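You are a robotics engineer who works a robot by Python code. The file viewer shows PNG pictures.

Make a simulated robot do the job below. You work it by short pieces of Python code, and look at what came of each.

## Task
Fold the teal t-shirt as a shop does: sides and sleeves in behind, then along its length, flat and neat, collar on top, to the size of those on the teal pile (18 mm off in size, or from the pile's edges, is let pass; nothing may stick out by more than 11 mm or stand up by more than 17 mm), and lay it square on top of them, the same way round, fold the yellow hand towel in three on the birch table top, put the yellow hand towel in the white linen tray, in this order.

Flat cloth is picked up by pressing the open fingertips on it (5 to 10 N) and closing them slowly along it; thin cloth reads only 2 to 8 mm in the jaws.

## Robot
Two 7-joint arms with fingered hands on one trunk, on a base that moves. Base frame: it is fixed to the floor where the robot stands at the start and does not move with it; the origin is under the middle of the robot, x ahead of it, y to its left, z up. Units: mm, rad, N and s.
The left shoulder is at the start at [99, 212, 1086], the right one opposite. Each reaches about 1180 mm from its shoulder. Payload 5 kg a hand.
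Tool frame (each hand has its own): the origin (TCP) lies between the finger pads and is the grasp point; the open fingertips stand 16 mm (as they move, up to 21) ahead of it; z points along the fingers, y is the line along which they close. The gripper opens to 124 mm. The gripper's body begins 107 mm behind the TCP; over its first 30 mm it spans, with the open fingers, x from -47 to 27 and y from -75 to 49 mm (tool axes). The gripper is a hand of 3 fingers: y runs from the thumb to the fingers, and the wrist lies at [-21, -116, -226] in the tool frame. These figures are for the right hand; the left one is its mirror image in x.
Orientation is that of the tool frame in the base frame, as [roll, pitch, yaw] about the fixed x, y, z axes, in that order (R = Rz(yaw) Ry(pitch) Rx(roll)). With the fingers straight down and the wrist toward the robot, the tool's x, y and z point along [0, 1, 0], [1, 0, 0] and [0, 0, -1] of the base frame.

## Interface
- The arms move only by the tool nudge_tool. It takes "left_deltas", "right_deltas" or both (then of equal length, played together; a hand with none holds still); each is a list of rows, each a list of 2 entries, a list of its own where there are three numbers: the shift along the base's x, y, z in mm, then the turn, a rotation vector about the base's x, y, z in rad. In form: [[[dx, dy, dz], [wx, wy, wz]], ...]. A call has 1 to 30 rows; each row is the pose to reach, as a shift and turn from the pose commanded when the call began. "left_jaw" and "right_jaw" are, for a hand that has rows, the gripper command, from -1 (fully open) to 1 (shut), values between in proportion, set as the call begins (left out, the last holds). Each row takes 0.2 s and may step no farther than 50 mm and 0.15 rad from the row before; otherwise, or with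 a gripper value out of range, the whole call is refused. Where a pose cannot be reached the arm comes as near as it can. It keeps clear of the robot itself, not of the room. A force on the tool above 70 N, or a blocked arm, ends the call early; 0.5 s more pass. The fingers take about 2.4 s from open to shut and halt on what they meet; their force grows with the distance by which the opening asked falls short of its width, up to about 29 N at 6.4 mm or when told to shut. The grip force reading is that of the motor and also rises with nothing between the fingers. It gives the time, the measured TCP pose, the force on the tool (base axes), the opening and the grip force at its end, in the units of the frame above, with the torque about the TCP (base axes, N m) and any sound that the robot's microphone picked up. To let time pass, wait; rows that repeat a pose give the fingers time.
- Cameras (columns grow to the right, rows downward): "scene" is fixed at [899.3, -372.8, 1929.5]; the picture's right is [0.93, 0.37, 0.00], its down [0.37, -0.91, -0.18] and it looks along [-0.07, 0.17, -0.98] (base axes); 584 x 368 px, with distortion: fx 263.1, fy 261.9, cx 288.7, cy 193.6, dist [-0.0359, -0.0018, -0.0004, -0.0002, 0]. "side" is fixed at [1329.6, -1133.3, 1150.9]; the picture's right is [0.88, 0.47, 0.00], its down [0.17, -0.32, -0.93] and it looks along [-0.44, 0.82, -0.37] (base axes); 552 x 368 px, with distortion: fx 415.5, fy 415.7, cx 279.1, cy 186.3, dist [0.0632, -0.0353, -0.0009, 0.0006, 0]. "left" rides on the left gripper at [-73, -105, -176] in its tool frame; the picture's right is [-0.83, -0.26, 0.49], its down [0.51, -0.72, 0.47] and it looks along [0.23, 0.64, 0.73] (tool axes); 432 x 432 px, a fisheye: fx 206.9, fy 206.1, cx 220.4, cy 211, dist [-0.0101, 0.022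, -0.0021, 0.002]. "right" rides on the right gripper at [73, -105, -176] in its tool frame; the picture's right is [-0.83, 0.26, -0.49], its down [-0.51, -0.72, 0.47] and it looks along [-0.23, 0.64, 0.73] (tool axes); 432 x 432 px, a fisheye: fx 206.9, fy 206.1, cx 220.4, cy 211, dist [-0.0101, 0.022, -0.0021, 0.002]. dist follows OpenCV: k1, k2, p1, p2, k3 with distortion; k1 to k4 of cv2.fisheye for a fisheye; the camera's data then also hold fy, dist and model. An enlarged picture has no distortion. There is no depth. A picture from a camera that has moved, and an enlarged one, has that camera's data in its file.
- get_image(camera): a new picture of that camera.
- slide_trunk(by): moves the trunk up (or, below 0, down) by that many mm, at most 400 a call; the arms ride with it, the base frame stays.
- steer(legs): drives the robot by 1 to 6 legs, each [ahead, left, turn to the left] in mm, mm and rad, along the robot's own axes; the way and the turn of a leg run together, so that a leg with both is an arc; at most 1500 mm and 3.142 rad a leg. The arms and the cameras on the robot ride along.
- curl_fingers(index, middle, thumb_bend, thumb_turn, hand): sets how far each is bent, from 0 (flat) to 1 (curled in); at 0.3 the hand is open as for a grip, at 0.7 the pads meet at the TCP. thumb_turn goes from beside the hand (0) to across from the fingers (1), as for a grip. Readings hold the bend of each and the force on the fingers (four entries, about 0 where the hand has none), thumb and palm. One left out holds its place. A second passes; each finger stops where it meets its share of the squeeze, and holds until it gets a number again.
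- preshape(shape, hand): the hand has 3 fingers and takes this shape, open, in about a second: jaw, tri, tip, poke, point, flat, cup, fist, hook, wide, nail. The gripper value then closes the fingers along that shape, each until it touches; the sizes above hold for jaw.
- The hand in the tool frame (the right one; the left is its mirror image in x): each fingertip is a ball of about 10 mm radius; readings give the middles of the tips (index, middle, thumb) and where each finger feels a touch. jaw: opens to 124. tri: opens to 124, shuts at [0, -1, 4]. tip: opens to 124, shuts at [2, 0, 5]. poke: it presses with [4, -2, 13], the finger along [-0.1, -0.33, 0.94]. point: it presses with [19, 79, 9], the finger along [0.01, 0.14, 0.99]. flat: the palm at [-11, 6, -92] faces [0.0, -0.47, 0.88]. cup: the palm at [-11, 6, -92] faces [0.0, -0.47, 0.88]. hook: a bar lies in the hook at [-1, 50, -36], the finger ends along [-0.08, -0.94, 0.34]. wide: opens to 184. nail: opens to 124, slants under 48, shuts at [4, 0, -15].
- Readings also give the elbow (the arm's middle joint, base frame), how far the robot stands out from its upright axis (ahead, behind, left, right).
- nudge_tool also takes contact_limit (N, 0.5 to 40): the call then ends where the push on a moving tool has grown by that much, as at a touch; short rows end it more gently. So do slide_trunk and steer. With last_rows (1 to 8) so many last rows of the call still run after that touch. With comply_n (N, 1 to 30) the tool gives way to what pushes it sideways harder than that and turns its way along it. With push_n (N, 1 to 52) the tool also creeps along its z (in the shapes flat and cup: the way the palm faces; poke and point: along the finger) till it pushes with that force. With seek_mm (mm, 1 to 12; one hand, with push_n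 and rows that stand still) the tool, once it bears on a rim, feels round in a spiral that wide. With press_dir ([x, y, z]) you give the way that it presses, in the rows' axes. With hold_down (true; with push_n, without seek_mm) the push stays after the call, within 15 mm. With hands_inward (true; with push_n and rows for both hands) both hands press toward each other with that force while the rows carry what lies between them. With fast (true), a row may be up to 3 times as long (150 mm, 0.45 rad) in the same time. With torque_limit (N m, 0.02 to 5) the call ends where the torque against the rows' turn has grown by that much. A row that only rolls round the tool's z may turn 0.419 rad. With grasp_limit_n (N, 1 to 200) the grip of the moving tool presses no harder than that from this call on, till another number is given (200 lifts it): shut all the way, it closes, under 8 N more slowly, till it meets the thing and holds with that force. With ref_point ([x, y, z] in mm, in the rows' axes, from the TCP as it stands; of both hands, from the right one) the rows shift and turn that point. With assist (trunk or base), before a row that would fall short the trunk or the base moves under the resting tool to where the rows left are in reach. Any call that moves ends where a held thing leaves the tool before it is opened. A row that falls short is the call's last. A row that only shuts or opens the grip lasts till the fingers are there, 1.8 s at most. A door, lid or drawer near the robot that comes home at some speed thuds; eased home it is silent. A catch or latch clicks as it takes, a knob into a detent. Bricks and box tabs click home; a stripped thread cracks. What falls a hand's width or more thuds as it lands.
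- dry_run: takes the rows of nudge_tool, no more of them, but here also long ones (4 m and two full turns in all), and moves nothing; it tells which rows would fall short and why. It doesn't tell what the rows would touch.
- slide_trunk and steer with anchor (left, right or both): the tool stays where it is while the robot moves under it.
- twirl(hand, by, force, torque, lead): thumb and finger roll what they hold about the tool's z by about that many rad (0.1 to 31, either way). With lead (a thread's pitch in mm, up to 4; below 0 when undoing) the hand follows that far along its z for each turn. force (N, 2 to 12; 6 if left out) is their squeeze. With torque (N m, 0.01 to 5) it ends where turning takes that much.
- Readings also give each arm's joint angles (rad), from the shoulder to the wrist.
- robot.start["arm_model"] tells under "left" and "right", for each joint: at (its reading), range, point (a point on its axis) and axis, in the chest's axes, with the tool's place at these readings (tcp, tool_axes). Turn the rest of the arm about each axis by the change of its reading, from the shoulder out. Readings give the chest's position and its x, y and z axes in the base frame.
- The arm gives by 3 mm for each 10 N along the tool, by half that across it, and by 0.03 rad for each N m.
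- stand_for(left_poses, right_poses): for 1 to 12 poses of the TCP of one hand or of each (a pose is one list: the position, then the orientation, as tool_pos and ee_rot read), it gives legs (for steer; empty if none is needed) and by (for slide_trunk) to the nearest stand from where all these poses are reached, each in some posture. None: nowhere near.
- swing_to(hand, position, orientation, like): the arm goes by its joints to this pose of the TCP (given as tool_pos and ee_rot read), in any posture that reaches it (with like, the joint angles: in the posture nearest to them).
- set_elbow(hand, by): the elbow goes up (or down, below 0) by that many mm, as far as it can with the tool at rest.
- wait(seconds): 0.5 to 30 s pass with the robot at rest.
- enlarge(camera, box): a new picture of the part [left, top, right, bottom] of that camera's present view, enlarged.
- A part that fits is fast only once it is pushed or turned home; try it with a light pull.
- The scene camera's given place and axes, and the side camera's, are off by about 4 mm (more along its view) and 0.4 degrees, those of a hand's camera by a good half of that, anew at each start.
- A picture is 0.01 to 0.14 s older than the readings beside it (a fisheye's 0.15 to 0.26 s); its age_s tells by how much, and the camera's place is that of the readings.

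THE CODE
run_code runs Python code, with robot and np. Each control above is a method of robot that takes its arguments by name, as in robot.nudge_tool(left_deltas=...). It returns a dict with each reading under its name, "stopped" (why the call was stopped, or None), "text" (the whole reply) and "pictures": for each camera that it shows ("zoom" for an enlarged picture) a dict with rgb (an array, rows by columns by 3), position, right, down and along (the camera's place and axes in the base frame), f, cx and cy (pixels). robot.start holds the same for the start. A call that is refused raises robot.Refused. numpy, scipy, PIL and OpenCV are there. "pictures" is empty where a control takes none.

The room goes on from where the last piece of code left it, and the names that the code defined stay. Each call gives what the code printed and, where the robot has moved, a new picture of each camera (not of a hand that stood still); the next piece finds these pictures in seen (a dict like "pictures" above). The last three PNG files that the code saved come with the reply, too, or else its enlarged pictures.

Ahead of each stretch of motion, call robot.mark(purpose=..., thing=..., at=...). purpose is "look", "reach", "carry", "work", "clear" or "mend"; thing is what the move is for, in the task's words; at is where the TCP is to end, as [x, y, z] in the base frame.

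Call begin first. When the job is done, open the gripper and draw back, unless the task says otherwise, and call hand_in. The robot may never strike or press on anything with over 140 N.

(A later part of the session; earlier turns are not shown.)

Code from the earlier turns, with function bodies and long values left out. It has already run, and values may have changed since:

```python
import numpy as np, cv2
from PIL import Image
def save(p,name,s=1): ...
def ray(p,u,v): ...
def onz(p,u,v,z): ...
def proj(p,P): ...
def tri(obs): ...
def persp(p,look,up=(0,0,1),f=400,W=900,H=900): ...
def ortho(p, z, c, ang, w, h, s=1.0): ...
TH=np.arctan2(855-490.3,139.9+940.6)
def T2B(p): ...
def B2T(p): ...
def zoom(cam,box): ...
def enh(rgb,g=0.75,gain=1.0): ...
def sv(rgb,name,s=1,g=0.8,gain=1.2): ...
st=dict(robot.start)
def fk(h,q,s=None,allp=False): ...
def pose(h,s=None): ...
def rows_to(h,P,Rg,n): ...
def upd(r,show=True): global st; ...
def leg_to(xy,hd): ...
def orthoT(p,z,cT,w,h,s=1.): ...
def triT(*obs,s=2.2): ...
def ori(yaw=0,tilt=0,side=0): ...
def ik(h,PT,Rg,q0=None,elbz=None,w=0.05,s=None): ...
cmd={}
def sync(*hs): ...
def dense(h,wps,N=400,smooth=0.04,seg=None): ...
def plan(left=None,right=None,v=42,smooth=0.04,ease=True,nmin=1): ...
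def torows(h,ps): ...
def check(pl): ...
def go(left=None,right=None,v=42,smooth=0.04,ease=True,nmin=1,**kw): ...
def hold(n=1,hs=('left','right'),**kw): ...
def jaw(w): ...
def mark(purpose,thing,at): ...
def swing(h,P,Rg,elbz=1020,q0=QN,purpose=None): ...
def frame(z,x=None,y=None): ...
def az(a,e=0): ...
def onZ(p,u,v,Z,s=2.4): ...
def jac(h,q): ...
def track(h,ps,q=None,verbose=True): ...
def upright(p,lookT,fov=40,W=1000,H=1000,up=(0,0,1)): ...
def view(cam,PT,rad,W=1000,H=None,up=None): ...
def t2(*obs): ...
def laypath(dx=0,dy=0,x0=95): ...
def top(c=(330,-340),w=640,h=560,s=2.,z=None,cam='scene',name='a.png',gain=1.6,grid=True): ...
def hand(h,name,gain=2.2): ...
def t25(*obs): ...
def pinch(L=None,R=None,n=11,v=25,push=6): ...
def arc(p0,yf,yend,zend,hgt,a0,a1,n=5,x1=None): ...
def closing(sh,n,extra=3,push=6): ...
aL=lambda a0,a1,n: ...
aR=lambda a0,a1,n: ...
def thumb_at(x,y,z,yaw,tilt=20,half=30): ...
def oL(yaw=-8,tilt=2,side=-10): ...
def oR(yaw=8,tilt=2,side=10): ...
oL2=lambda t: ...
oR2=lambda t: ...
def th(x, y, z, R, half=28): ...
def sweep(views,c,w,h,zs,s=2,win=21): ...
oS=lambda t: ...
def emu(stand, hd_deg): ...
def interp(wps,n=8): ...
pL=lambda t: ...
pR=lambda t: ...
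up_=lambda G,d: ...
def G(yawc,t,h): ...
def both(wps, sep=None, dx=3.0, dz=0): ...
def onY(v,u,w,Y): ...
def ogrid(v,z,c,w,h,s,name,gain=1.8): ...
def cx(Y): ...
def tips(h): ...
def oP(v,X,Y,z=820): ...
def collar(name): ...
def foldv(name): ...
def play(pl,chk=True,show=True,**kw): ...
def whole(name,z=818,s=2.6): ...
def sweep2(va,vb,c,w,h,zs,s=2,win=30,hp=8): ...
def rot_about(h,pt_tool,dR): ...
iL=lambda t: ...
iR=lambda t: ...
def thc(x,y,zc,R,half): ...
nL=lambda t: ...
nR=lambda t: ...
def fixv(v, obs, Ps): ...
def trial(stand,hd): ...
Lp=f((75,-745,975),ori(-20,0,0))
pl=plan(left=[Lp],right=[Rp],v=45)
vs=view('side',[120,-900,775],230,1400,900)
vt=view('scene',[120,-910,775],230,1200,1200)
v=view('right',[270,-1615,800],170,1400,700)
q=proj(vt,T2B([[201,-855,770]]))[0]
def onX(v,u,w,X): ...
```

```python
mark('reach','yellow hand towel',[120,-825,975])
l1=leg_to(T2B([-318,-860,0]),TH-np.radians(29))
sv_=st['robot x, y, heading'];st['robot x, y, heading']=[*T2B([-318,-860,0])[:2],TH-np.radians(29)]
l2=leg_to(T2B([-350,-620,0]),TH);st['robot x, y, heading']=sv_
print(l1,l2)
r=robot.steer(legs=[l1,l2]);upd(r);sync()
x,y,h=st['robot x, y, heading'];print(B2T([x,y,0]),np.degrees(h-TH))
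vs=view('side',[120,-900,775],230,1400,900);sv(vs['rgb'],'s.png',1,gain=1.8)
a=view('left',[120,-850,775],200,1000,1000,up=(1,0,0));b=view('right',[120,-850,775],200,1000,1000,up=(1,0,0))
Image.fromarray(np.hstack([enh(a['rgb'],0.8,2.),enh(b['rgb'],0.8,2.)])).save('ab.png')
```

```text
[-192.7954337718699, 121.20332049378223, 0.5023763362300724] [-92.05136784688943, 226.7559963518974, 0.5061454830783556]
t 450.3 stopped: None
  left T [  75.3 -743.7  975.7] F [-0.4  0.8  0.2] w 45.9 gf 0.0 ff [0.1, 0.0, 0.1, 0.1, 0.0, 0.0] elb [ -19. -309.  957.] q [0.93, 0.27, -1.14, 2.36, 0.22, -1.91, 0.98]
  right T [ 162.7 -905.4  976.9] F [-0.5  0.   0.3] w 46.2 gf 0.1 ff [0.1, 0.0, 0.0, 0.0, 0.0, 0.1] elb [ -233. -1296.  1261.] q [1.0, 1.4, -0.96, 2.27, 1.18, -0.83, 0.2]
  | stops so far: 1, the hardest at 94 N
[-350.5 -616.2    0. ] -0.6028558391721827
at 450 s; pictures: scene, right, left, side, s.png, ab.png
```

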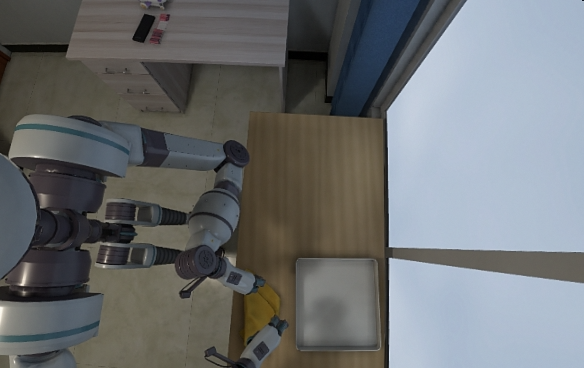

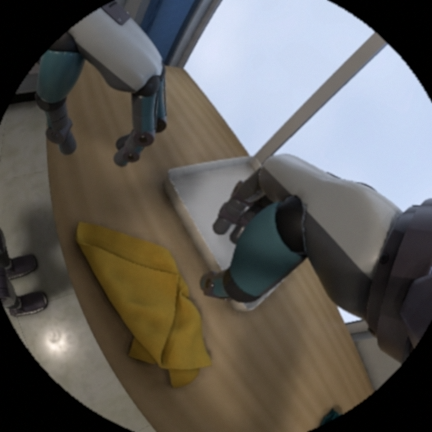

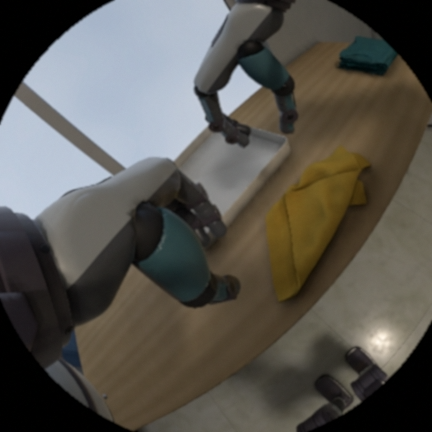

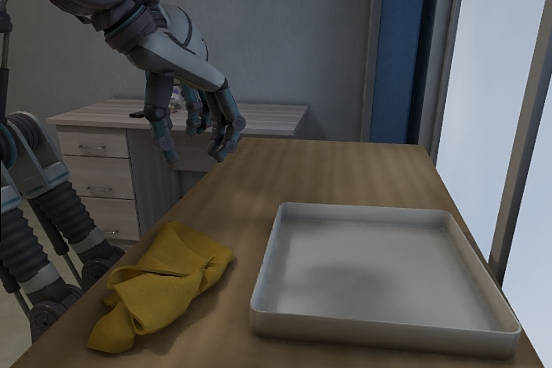

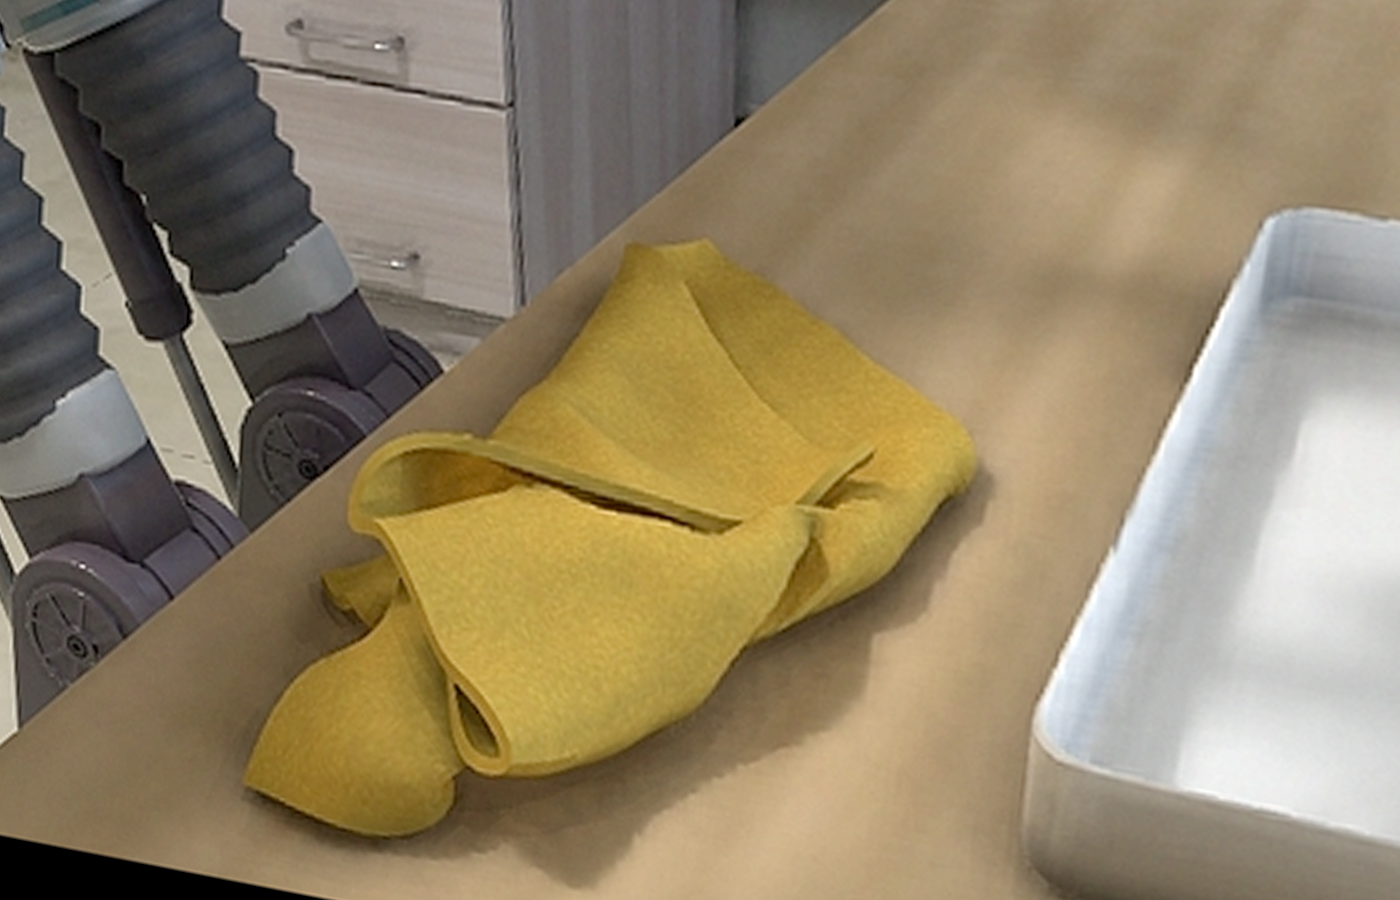

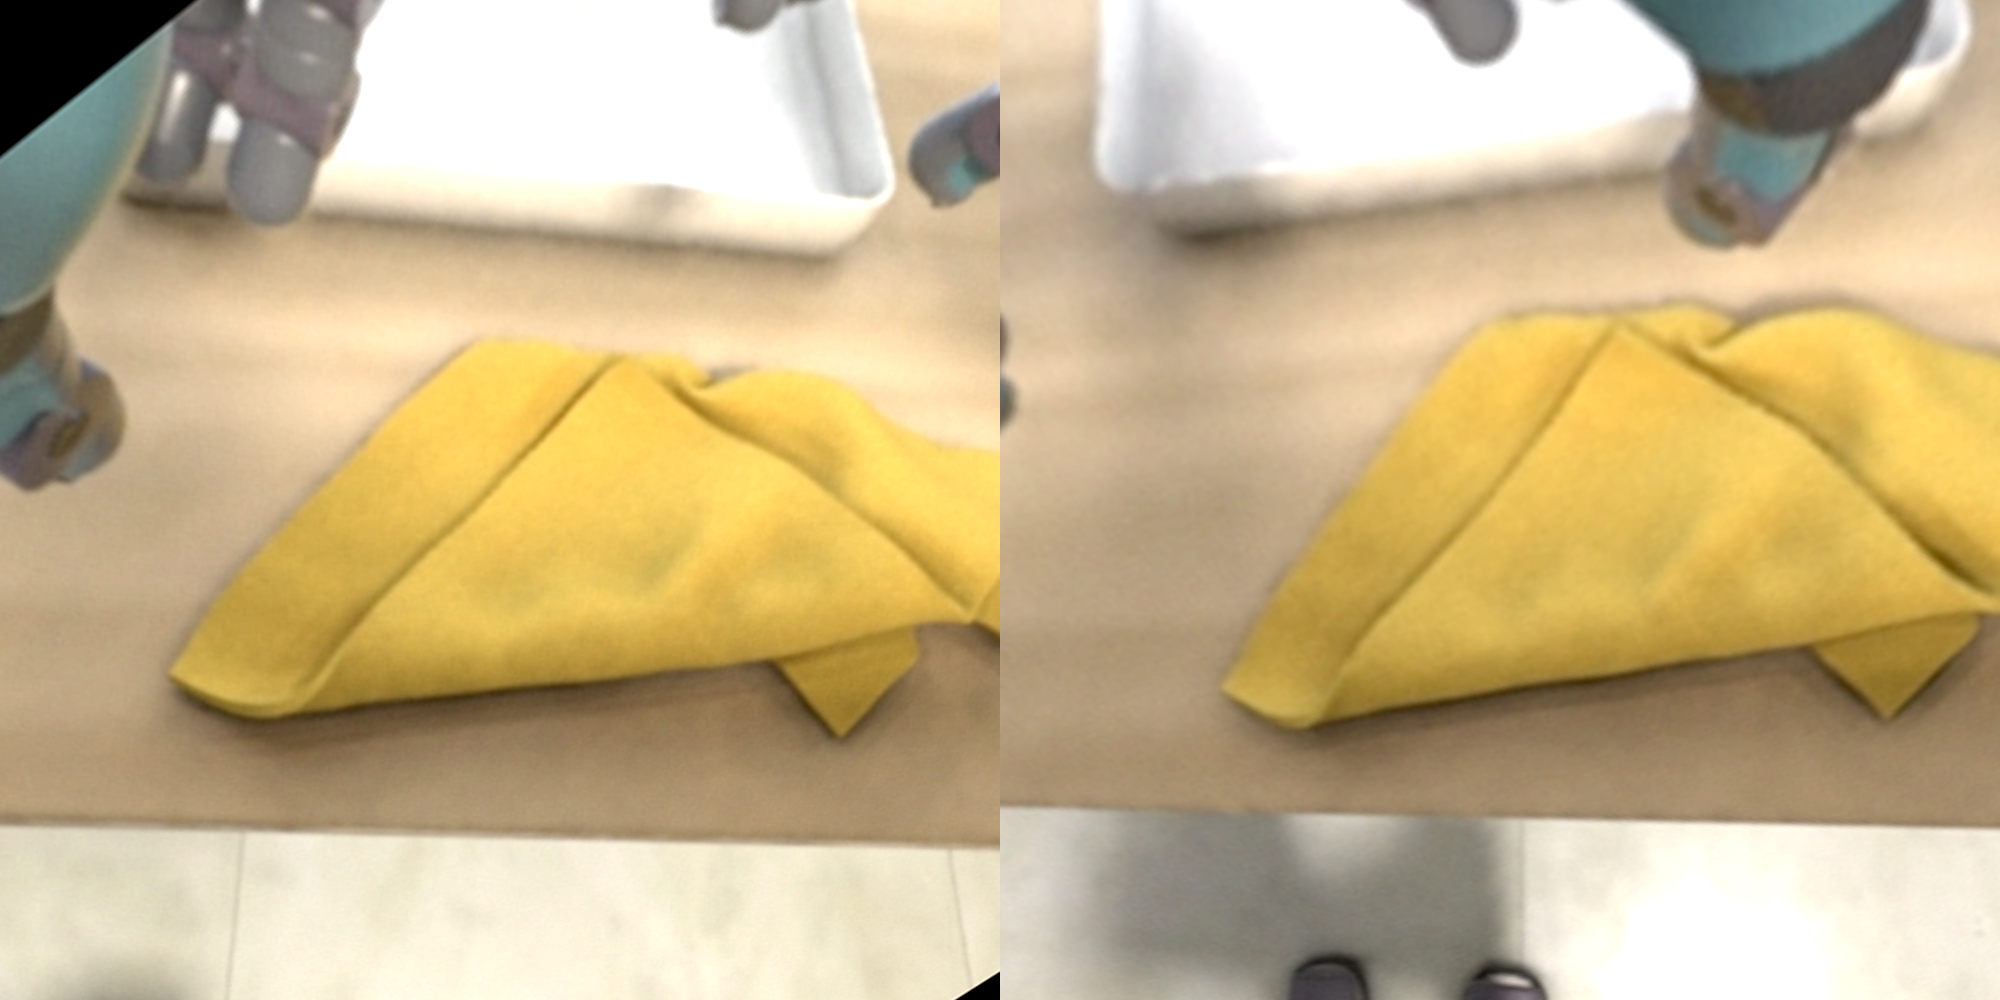

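```python
print('A',t2((a,170,675),(b,222,686)),t2((a,170,675),(b,222,686),(vs,708,243)))
print('B',t2((a,622,354),(b,617,318)),t2((a,622,354),(b,617,318),(vs,866,441)))
print('D',t2((a,842,738),(b,887,719)))
Z,C=sweep2(a,b,(120,-850),300,200,np.arange(750,815,1.),win=26)
print('   ',np.arange(-710,-1000,-15))
for i,row in enumerate(np.where(C>0.35,Z,0)[20::30,20::30].round().astype(int)): print('%3d'%(210-15*i),row)
Image.fromarray(np.hstack([ogrid(a,762,(70,-765),120,120,5,None,gain=1.8),ogrid(b,785,(160,-895),120,120,5,None,gain=1.8)])).save('o.png')
```

```text
A (array([  47. , -730.2,  761.7]), [1.0, 1.0]) (array([  46.2, -730.8,  762.7]), [0.4, 1.7, 1.3])
B (array([ 187.6, -899.7,  787.8]), [1.2, 1.2]) (array([ 181.9, -899.6,  794.7]), [1.8, 3.7, 4.2])
D (array([  34.1, -993.4,  760.6]), [0.5, 0.5])
    [-710 -725 -740 -755 -770 -785 -800 -815 -830 -845 -860 -875 -890 -905 -920 -935 -950 -965 -980 -995]
210 [805 753 800 750 755 750 752 758 765 814 814 814 814   0   0 775 768 769 773 788]
195 [771 756 760 765 765 765 759 780 776 771 766   0   0   0   0   0 772 773 774 778]
180 [754 810 763 764 753 756 759 771 773 774 774 779 782 786 786 785 781 778   0 783]
165 [763 750   0 777 760 763 766 766 768 768 774 777 780 786 785 785 786 798   0 779]
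150 [  0 798 758   0 788 765 764 762 759 765 772 772 774 773 785 785 791 799 810 808]
135 [  0   0   0 758 764 764 769 759 763 767 768 769 766 772 778 788 795 802 807 812]
120 [  0 750   0 764 766 762 757 760 769 768 767 766 768 773 784 785 797 805 809 814]
105 [  0   0 760 762 762 758 762 770 768 768 765 768 769 773 789 793 797 797 814   0]
 90 [  0 750 762 763 761 763 777 773 769 768 767 772 771 786 791 790 793 804 814   0]
 75 [754 758 761 760   0 781 784 778 774 772 778 778 781 787 788 785 775 781 788 796]
 60 [762 763 762 761   0 786 787 785 763 763 762 764 765 766 768 770 772 766 790 796]
 45 [763 763 762 764 767 789 763 765 764 764 763 763 764 765 767 767 769 763 761 759]
 30 [754 761 762 764 767 766 765 764 764 761 755 759 751 750 750 754 756 761 759 759]
at 450 s; pictures: o.png
```

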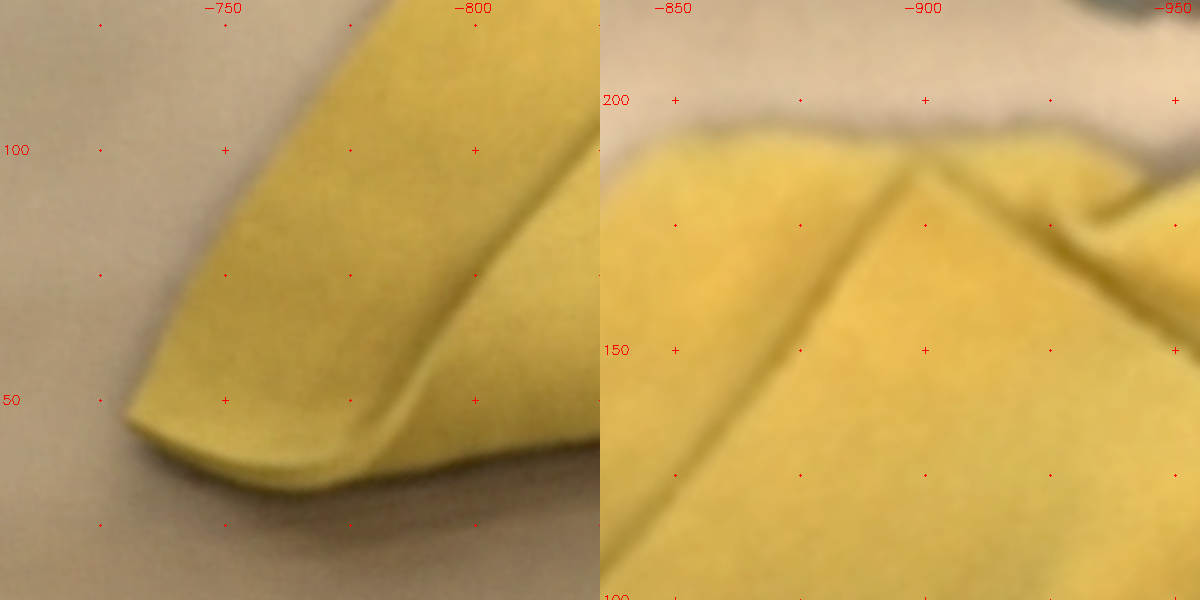

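```python
GL=th(24.5,-746,756.5,ori(-25,3,0),half=34);GR=th(136.5,-922.5,772,ori(40,7,0),half=33.5)
print(GL[0],GR[0])
mark('reach','yellow hand towel',GL[0])
pl=plan(left=[up_(GL,32)],right=[up_(GR,28)],v=36)
track('left',pl['left']);track('right',pl['right'])
play(pl,show=False,grasp_limit_n=22)
print(tips('left'),tips('right'))
a=view('left',[55,-760,765],75,800,800);b=view('right',[165,-900,785],75,800,800)
Image.fromarray(np.hstack([enh(a['rgb'],0.8,2.),enh(b['rgb'],0.8,2.)])).save('ab.png')
a2=view('right',[55,-760,765],75,800,800);b2=view('left',[165,-900,785],75,800,800)
Image.fromarray(np.hstack([enh(a2['rgb'],0.8,2.),enh(b2['rgb'],0.8,2.)])).save('ab2.png')
vs=view('side',[130,-860,790],130,1200,800);sv(vs['rgb'],'s.png',1,gain=1.8)
```

```text
[np.float64(55.08250466749718), np.float64(-760.260856132015), np.float64(778.9083358434577)] [np.float64(161.59777521092442), np.float64(-901.440466077143), np.float64(796.795427142935)]
left end q [0.77, 0.39, -1.34, 2.19, -0.03, -1.51, 1.01] elb [ -94. -258.  929.] min elb z 929 max err 0.0
right end q [0.77, 1.32, -1.07, 2.12, 0.85, -0.46, 0.26] elb [ -235. -1286.  1206.] min elb z 1206 max err 0.0
[[83.0, -783.0, 807.0], [93.0, -762.0, 807.0], [25.0, -748.0, 804.0]] [[182.0, -876.0, 823.0], [199.0, -894.0, 823.0], [138.0, -923.0, 817.0]]
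at 452 s; pictures: scene, right, left, side, ab.png, ab2.png, s.png
```

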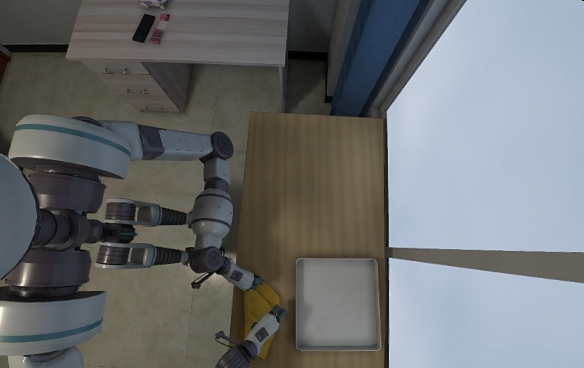

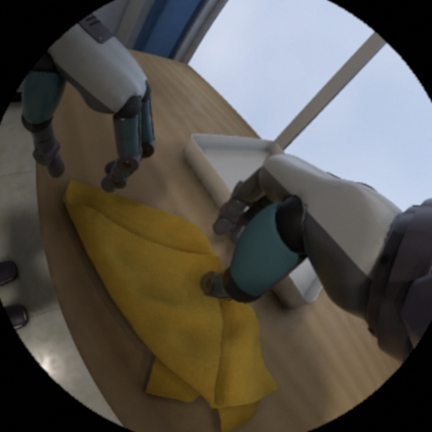

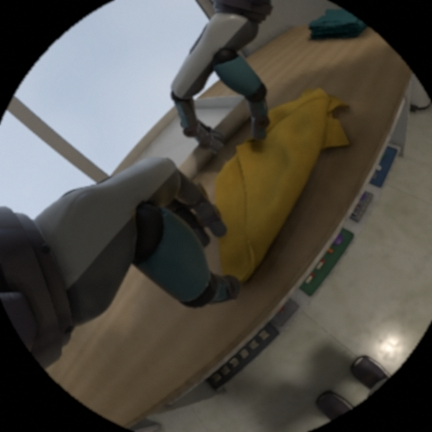

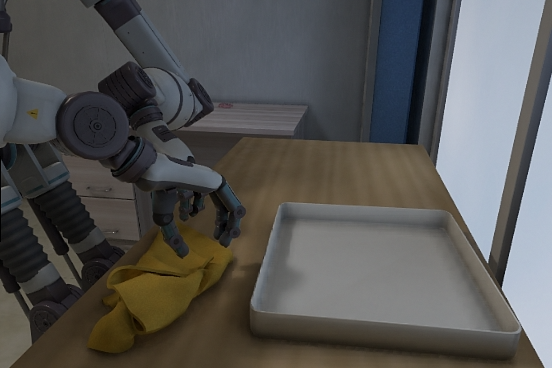

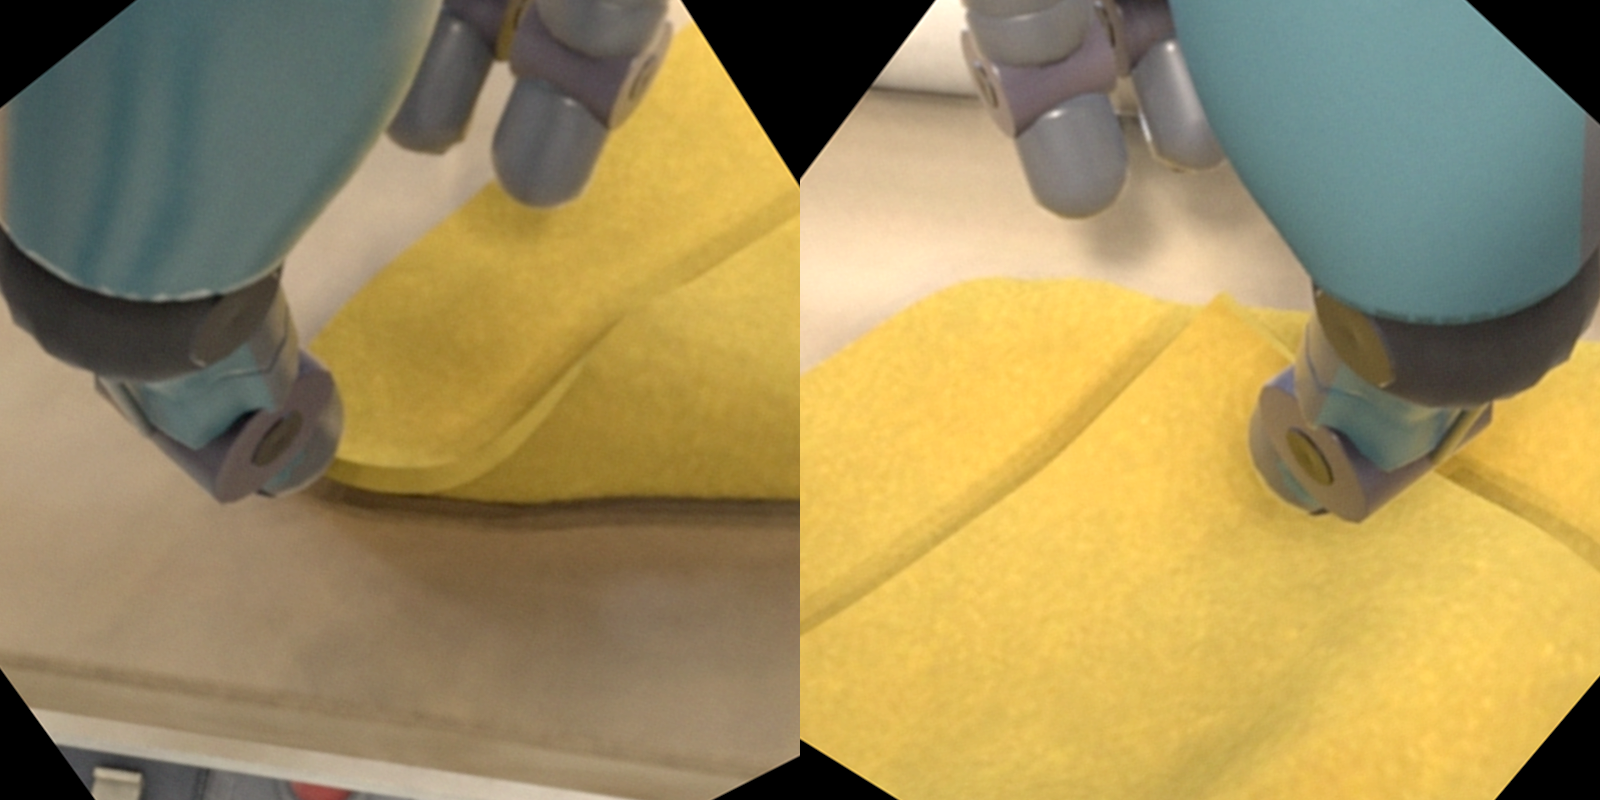

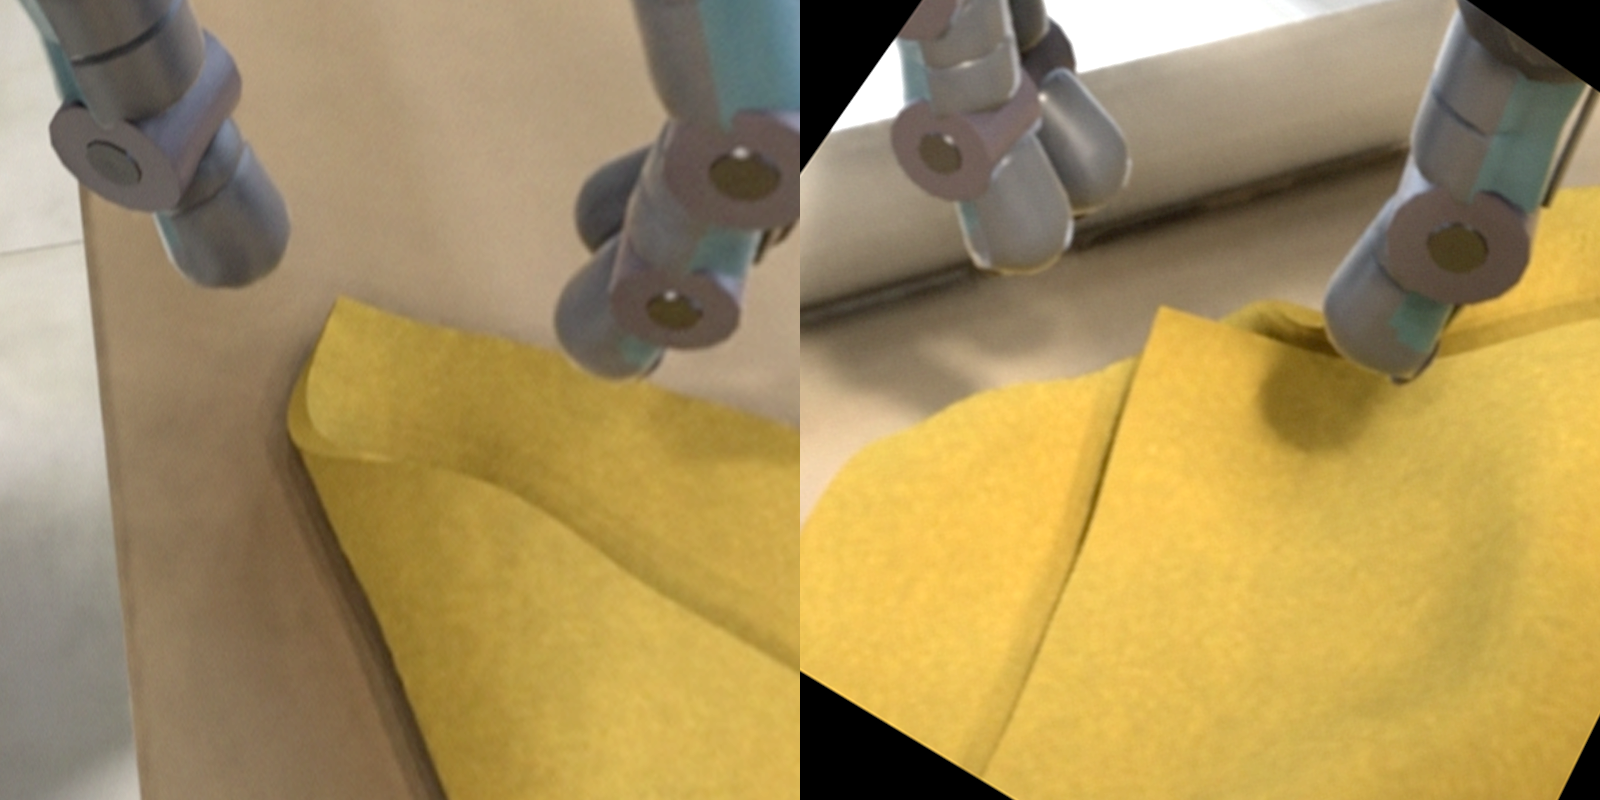

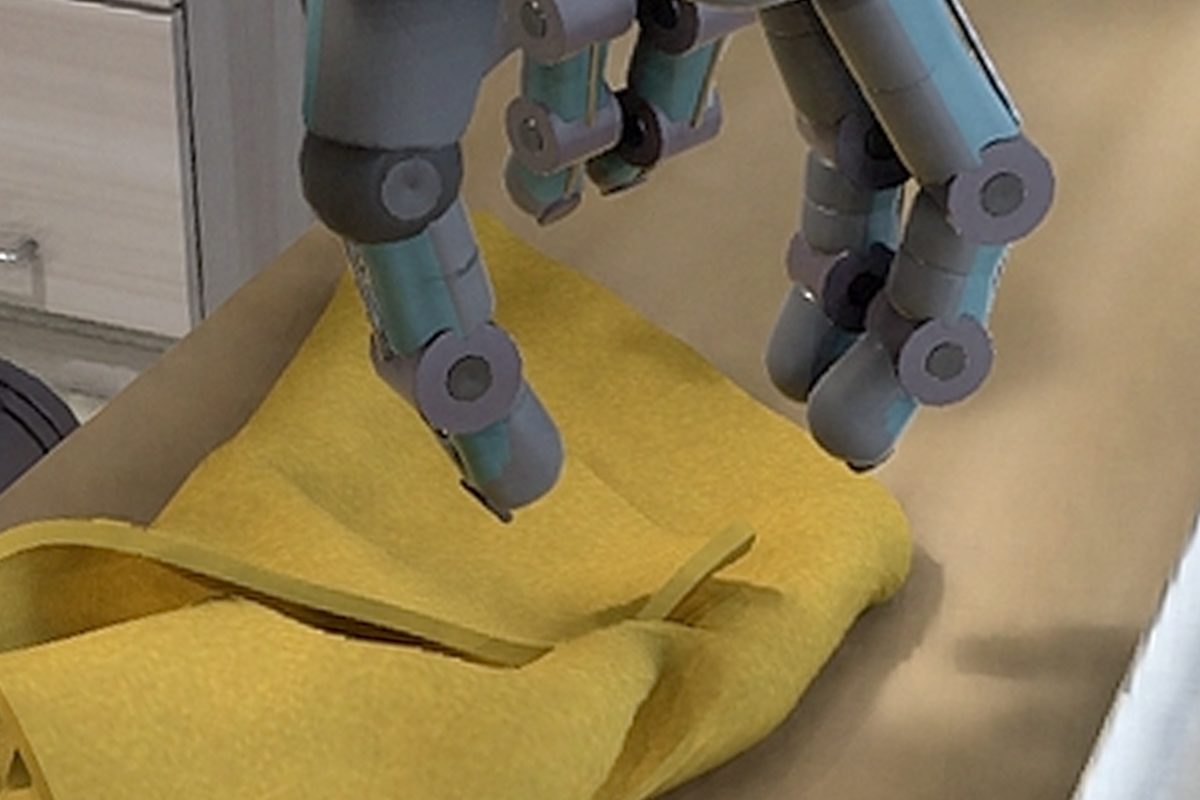

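```python
print('B',t2((b,422,294),(b2,361,307)),t2((b,422,294),(b2,361,307),(vs,742,522)),'A',onZ(a2,339,297,762,s=1))
go(left=[(np.array(GL[0])+[0,1.5,-1.5],GL[1])],right=[GR],v=12,show=False)
print(tips('left'),tips('right'),st['left_force'],st['right_force'],st['left_finger forces'],st['right_finger forces'])
def four(PA,PB,rad=75):
    V=[view('left',PA,rad,700,700),view('right',PB,rad,700,700),view('right',PA,rad,700,700),view('left',PB,rad,700,700)]
    E=[enh(v['rgb'],0.8,2.) for v in V];Image.fromarray(np.vstack([np.hstack(E[:2]),np.hstack(E[2:])])).save('f.png');return V
V=four([55,-760,765],[165,-900,785])
vs=view('side',[130,-860,790],130,1200,800);sv(vs['rgb'],'s.png',1,gain=1.8)
```

```text
B (array([ 183.3, -900.8,  794.8]), [0.1, 0.1]) (array([ 181. , -901.4,  795.3]), [1.4, 1.7, 3.0]) A [  48.8 -729.6  762. ]
[[79.0, -778.0, 774.0], [90.0, -758.0, 774.0], [22.0, -743.0, 771.0]] [[180.0, -875.0, 794.0], [196.0, -893.0, 795.0], [135.0, -923.0, 789.0]] [-0.7, -0.4, 1.5] [-0.2, -0.3, 0.4] [0.0, 0.0, 0.0, 0.0, 0.5, 0.1] [0.0, 0.0, 0.1, 0.0, 0.0, 0.0]
at 453 s; pictures: scene, right, left, side, f.png, s.png
```

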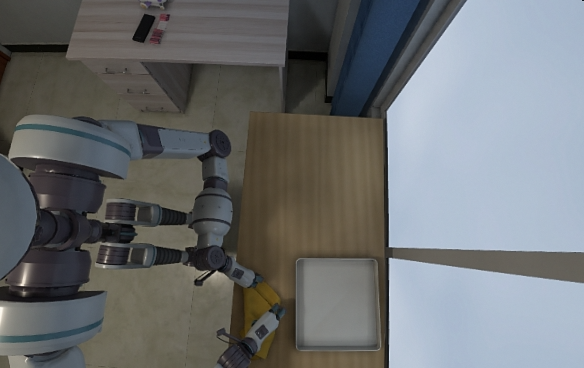

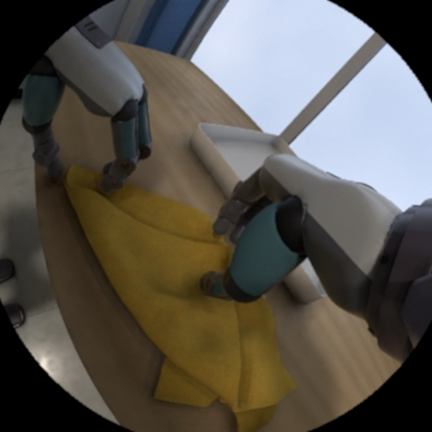

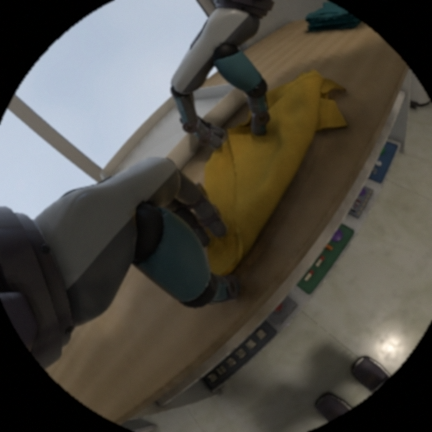

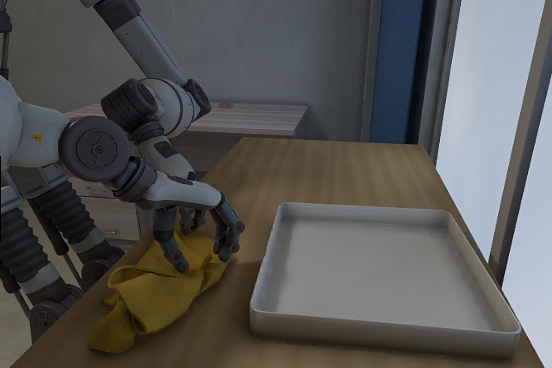

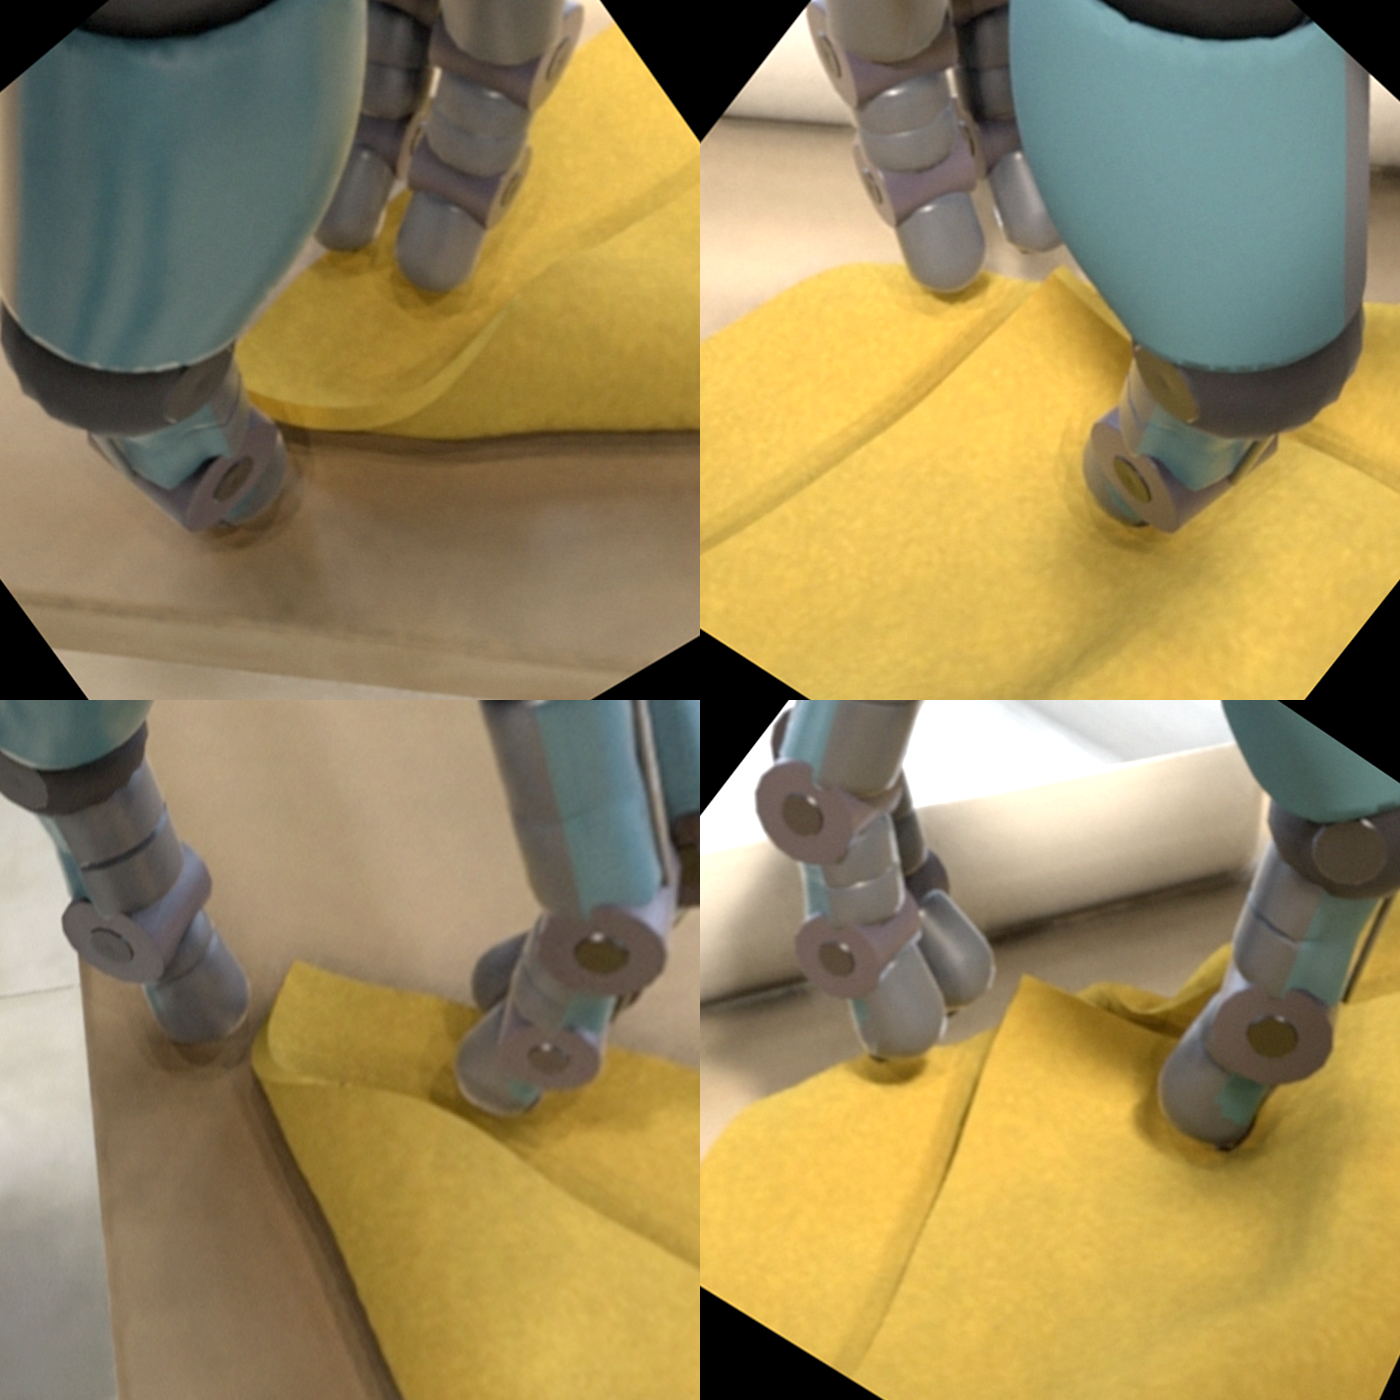

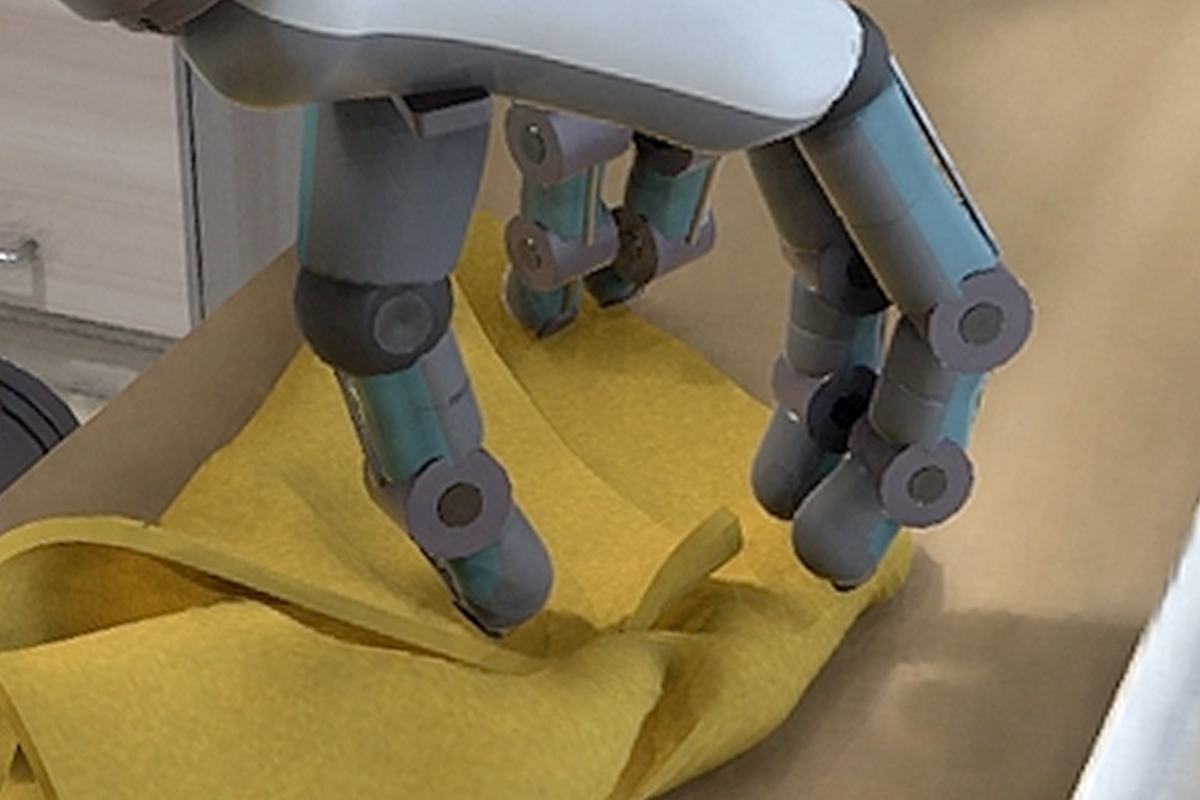

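```python
mark('reach','yellow hand towel',cmd['left'][0])
pl={}
pL_,rL=cmd['left'];pR_,rR=cmd['right']
pl['left']=[(pL_+np.r_[az(-25)[:2]*23*min(1,k/6),-1.8],rL) for k in range(1,10)]
pl['right']=[(pR_+np.r_[-az(40)[:2]*16*min(1,k/6),-1.],rR) for k in range(1,10)]
play(pl,chk=False,left_jaw=1,right_jaw=1)
print(st['left_fingertips'],st['right_fingertips'])
V=four([75,-765,775],[150,-910,790])
vs=view('side',[130,-860,790],130,1200,800);sv(vs['rgb'],'s.png',1,gain=1.8)
```

```text
t 455.7 stopped: None
  left T [  75.  -768.   778.3] F [0.3 1.4 4.2] w 0.0 gf 21.6 ff [0.1, 0.1, 0.0, 0.0, 0.3, 0.1] elb [ -99. -261.  925.] q [0.76, 0.38, -1.34, 2.1, -0.04, -1.42, 1.0]
  right T [ 148.4 -913.2  796.3] F [0.5 0.  0.7] w 0.0 gf 7.9 ff [0.1, 0.0, 0.0, 0.0, 0.0, 0.0] elb [ -246. -1289.  1199.] q [0.69, 1.32, -1.06, 2.09, 0.8, -0.4, 0.26]
  | left joints allow a turn about the tool's z of: [4.712, -1.571] | right joints allow a turn about the tool's z of: [2.094, 0.0] | stops so far: 1, the hardest at 94 N
[[-9.1, 6.9, 6.3], [15.7, 4.3, 4.2], [-0.1, -11.8, 4.5]] [[8.6, 8.6, 6.2], [-15.5, 3.9, 5.9], [-0.7, -12.6, 5.4]]
at 456 s; pictures: scene, right, left, side, f.png, s.png
```

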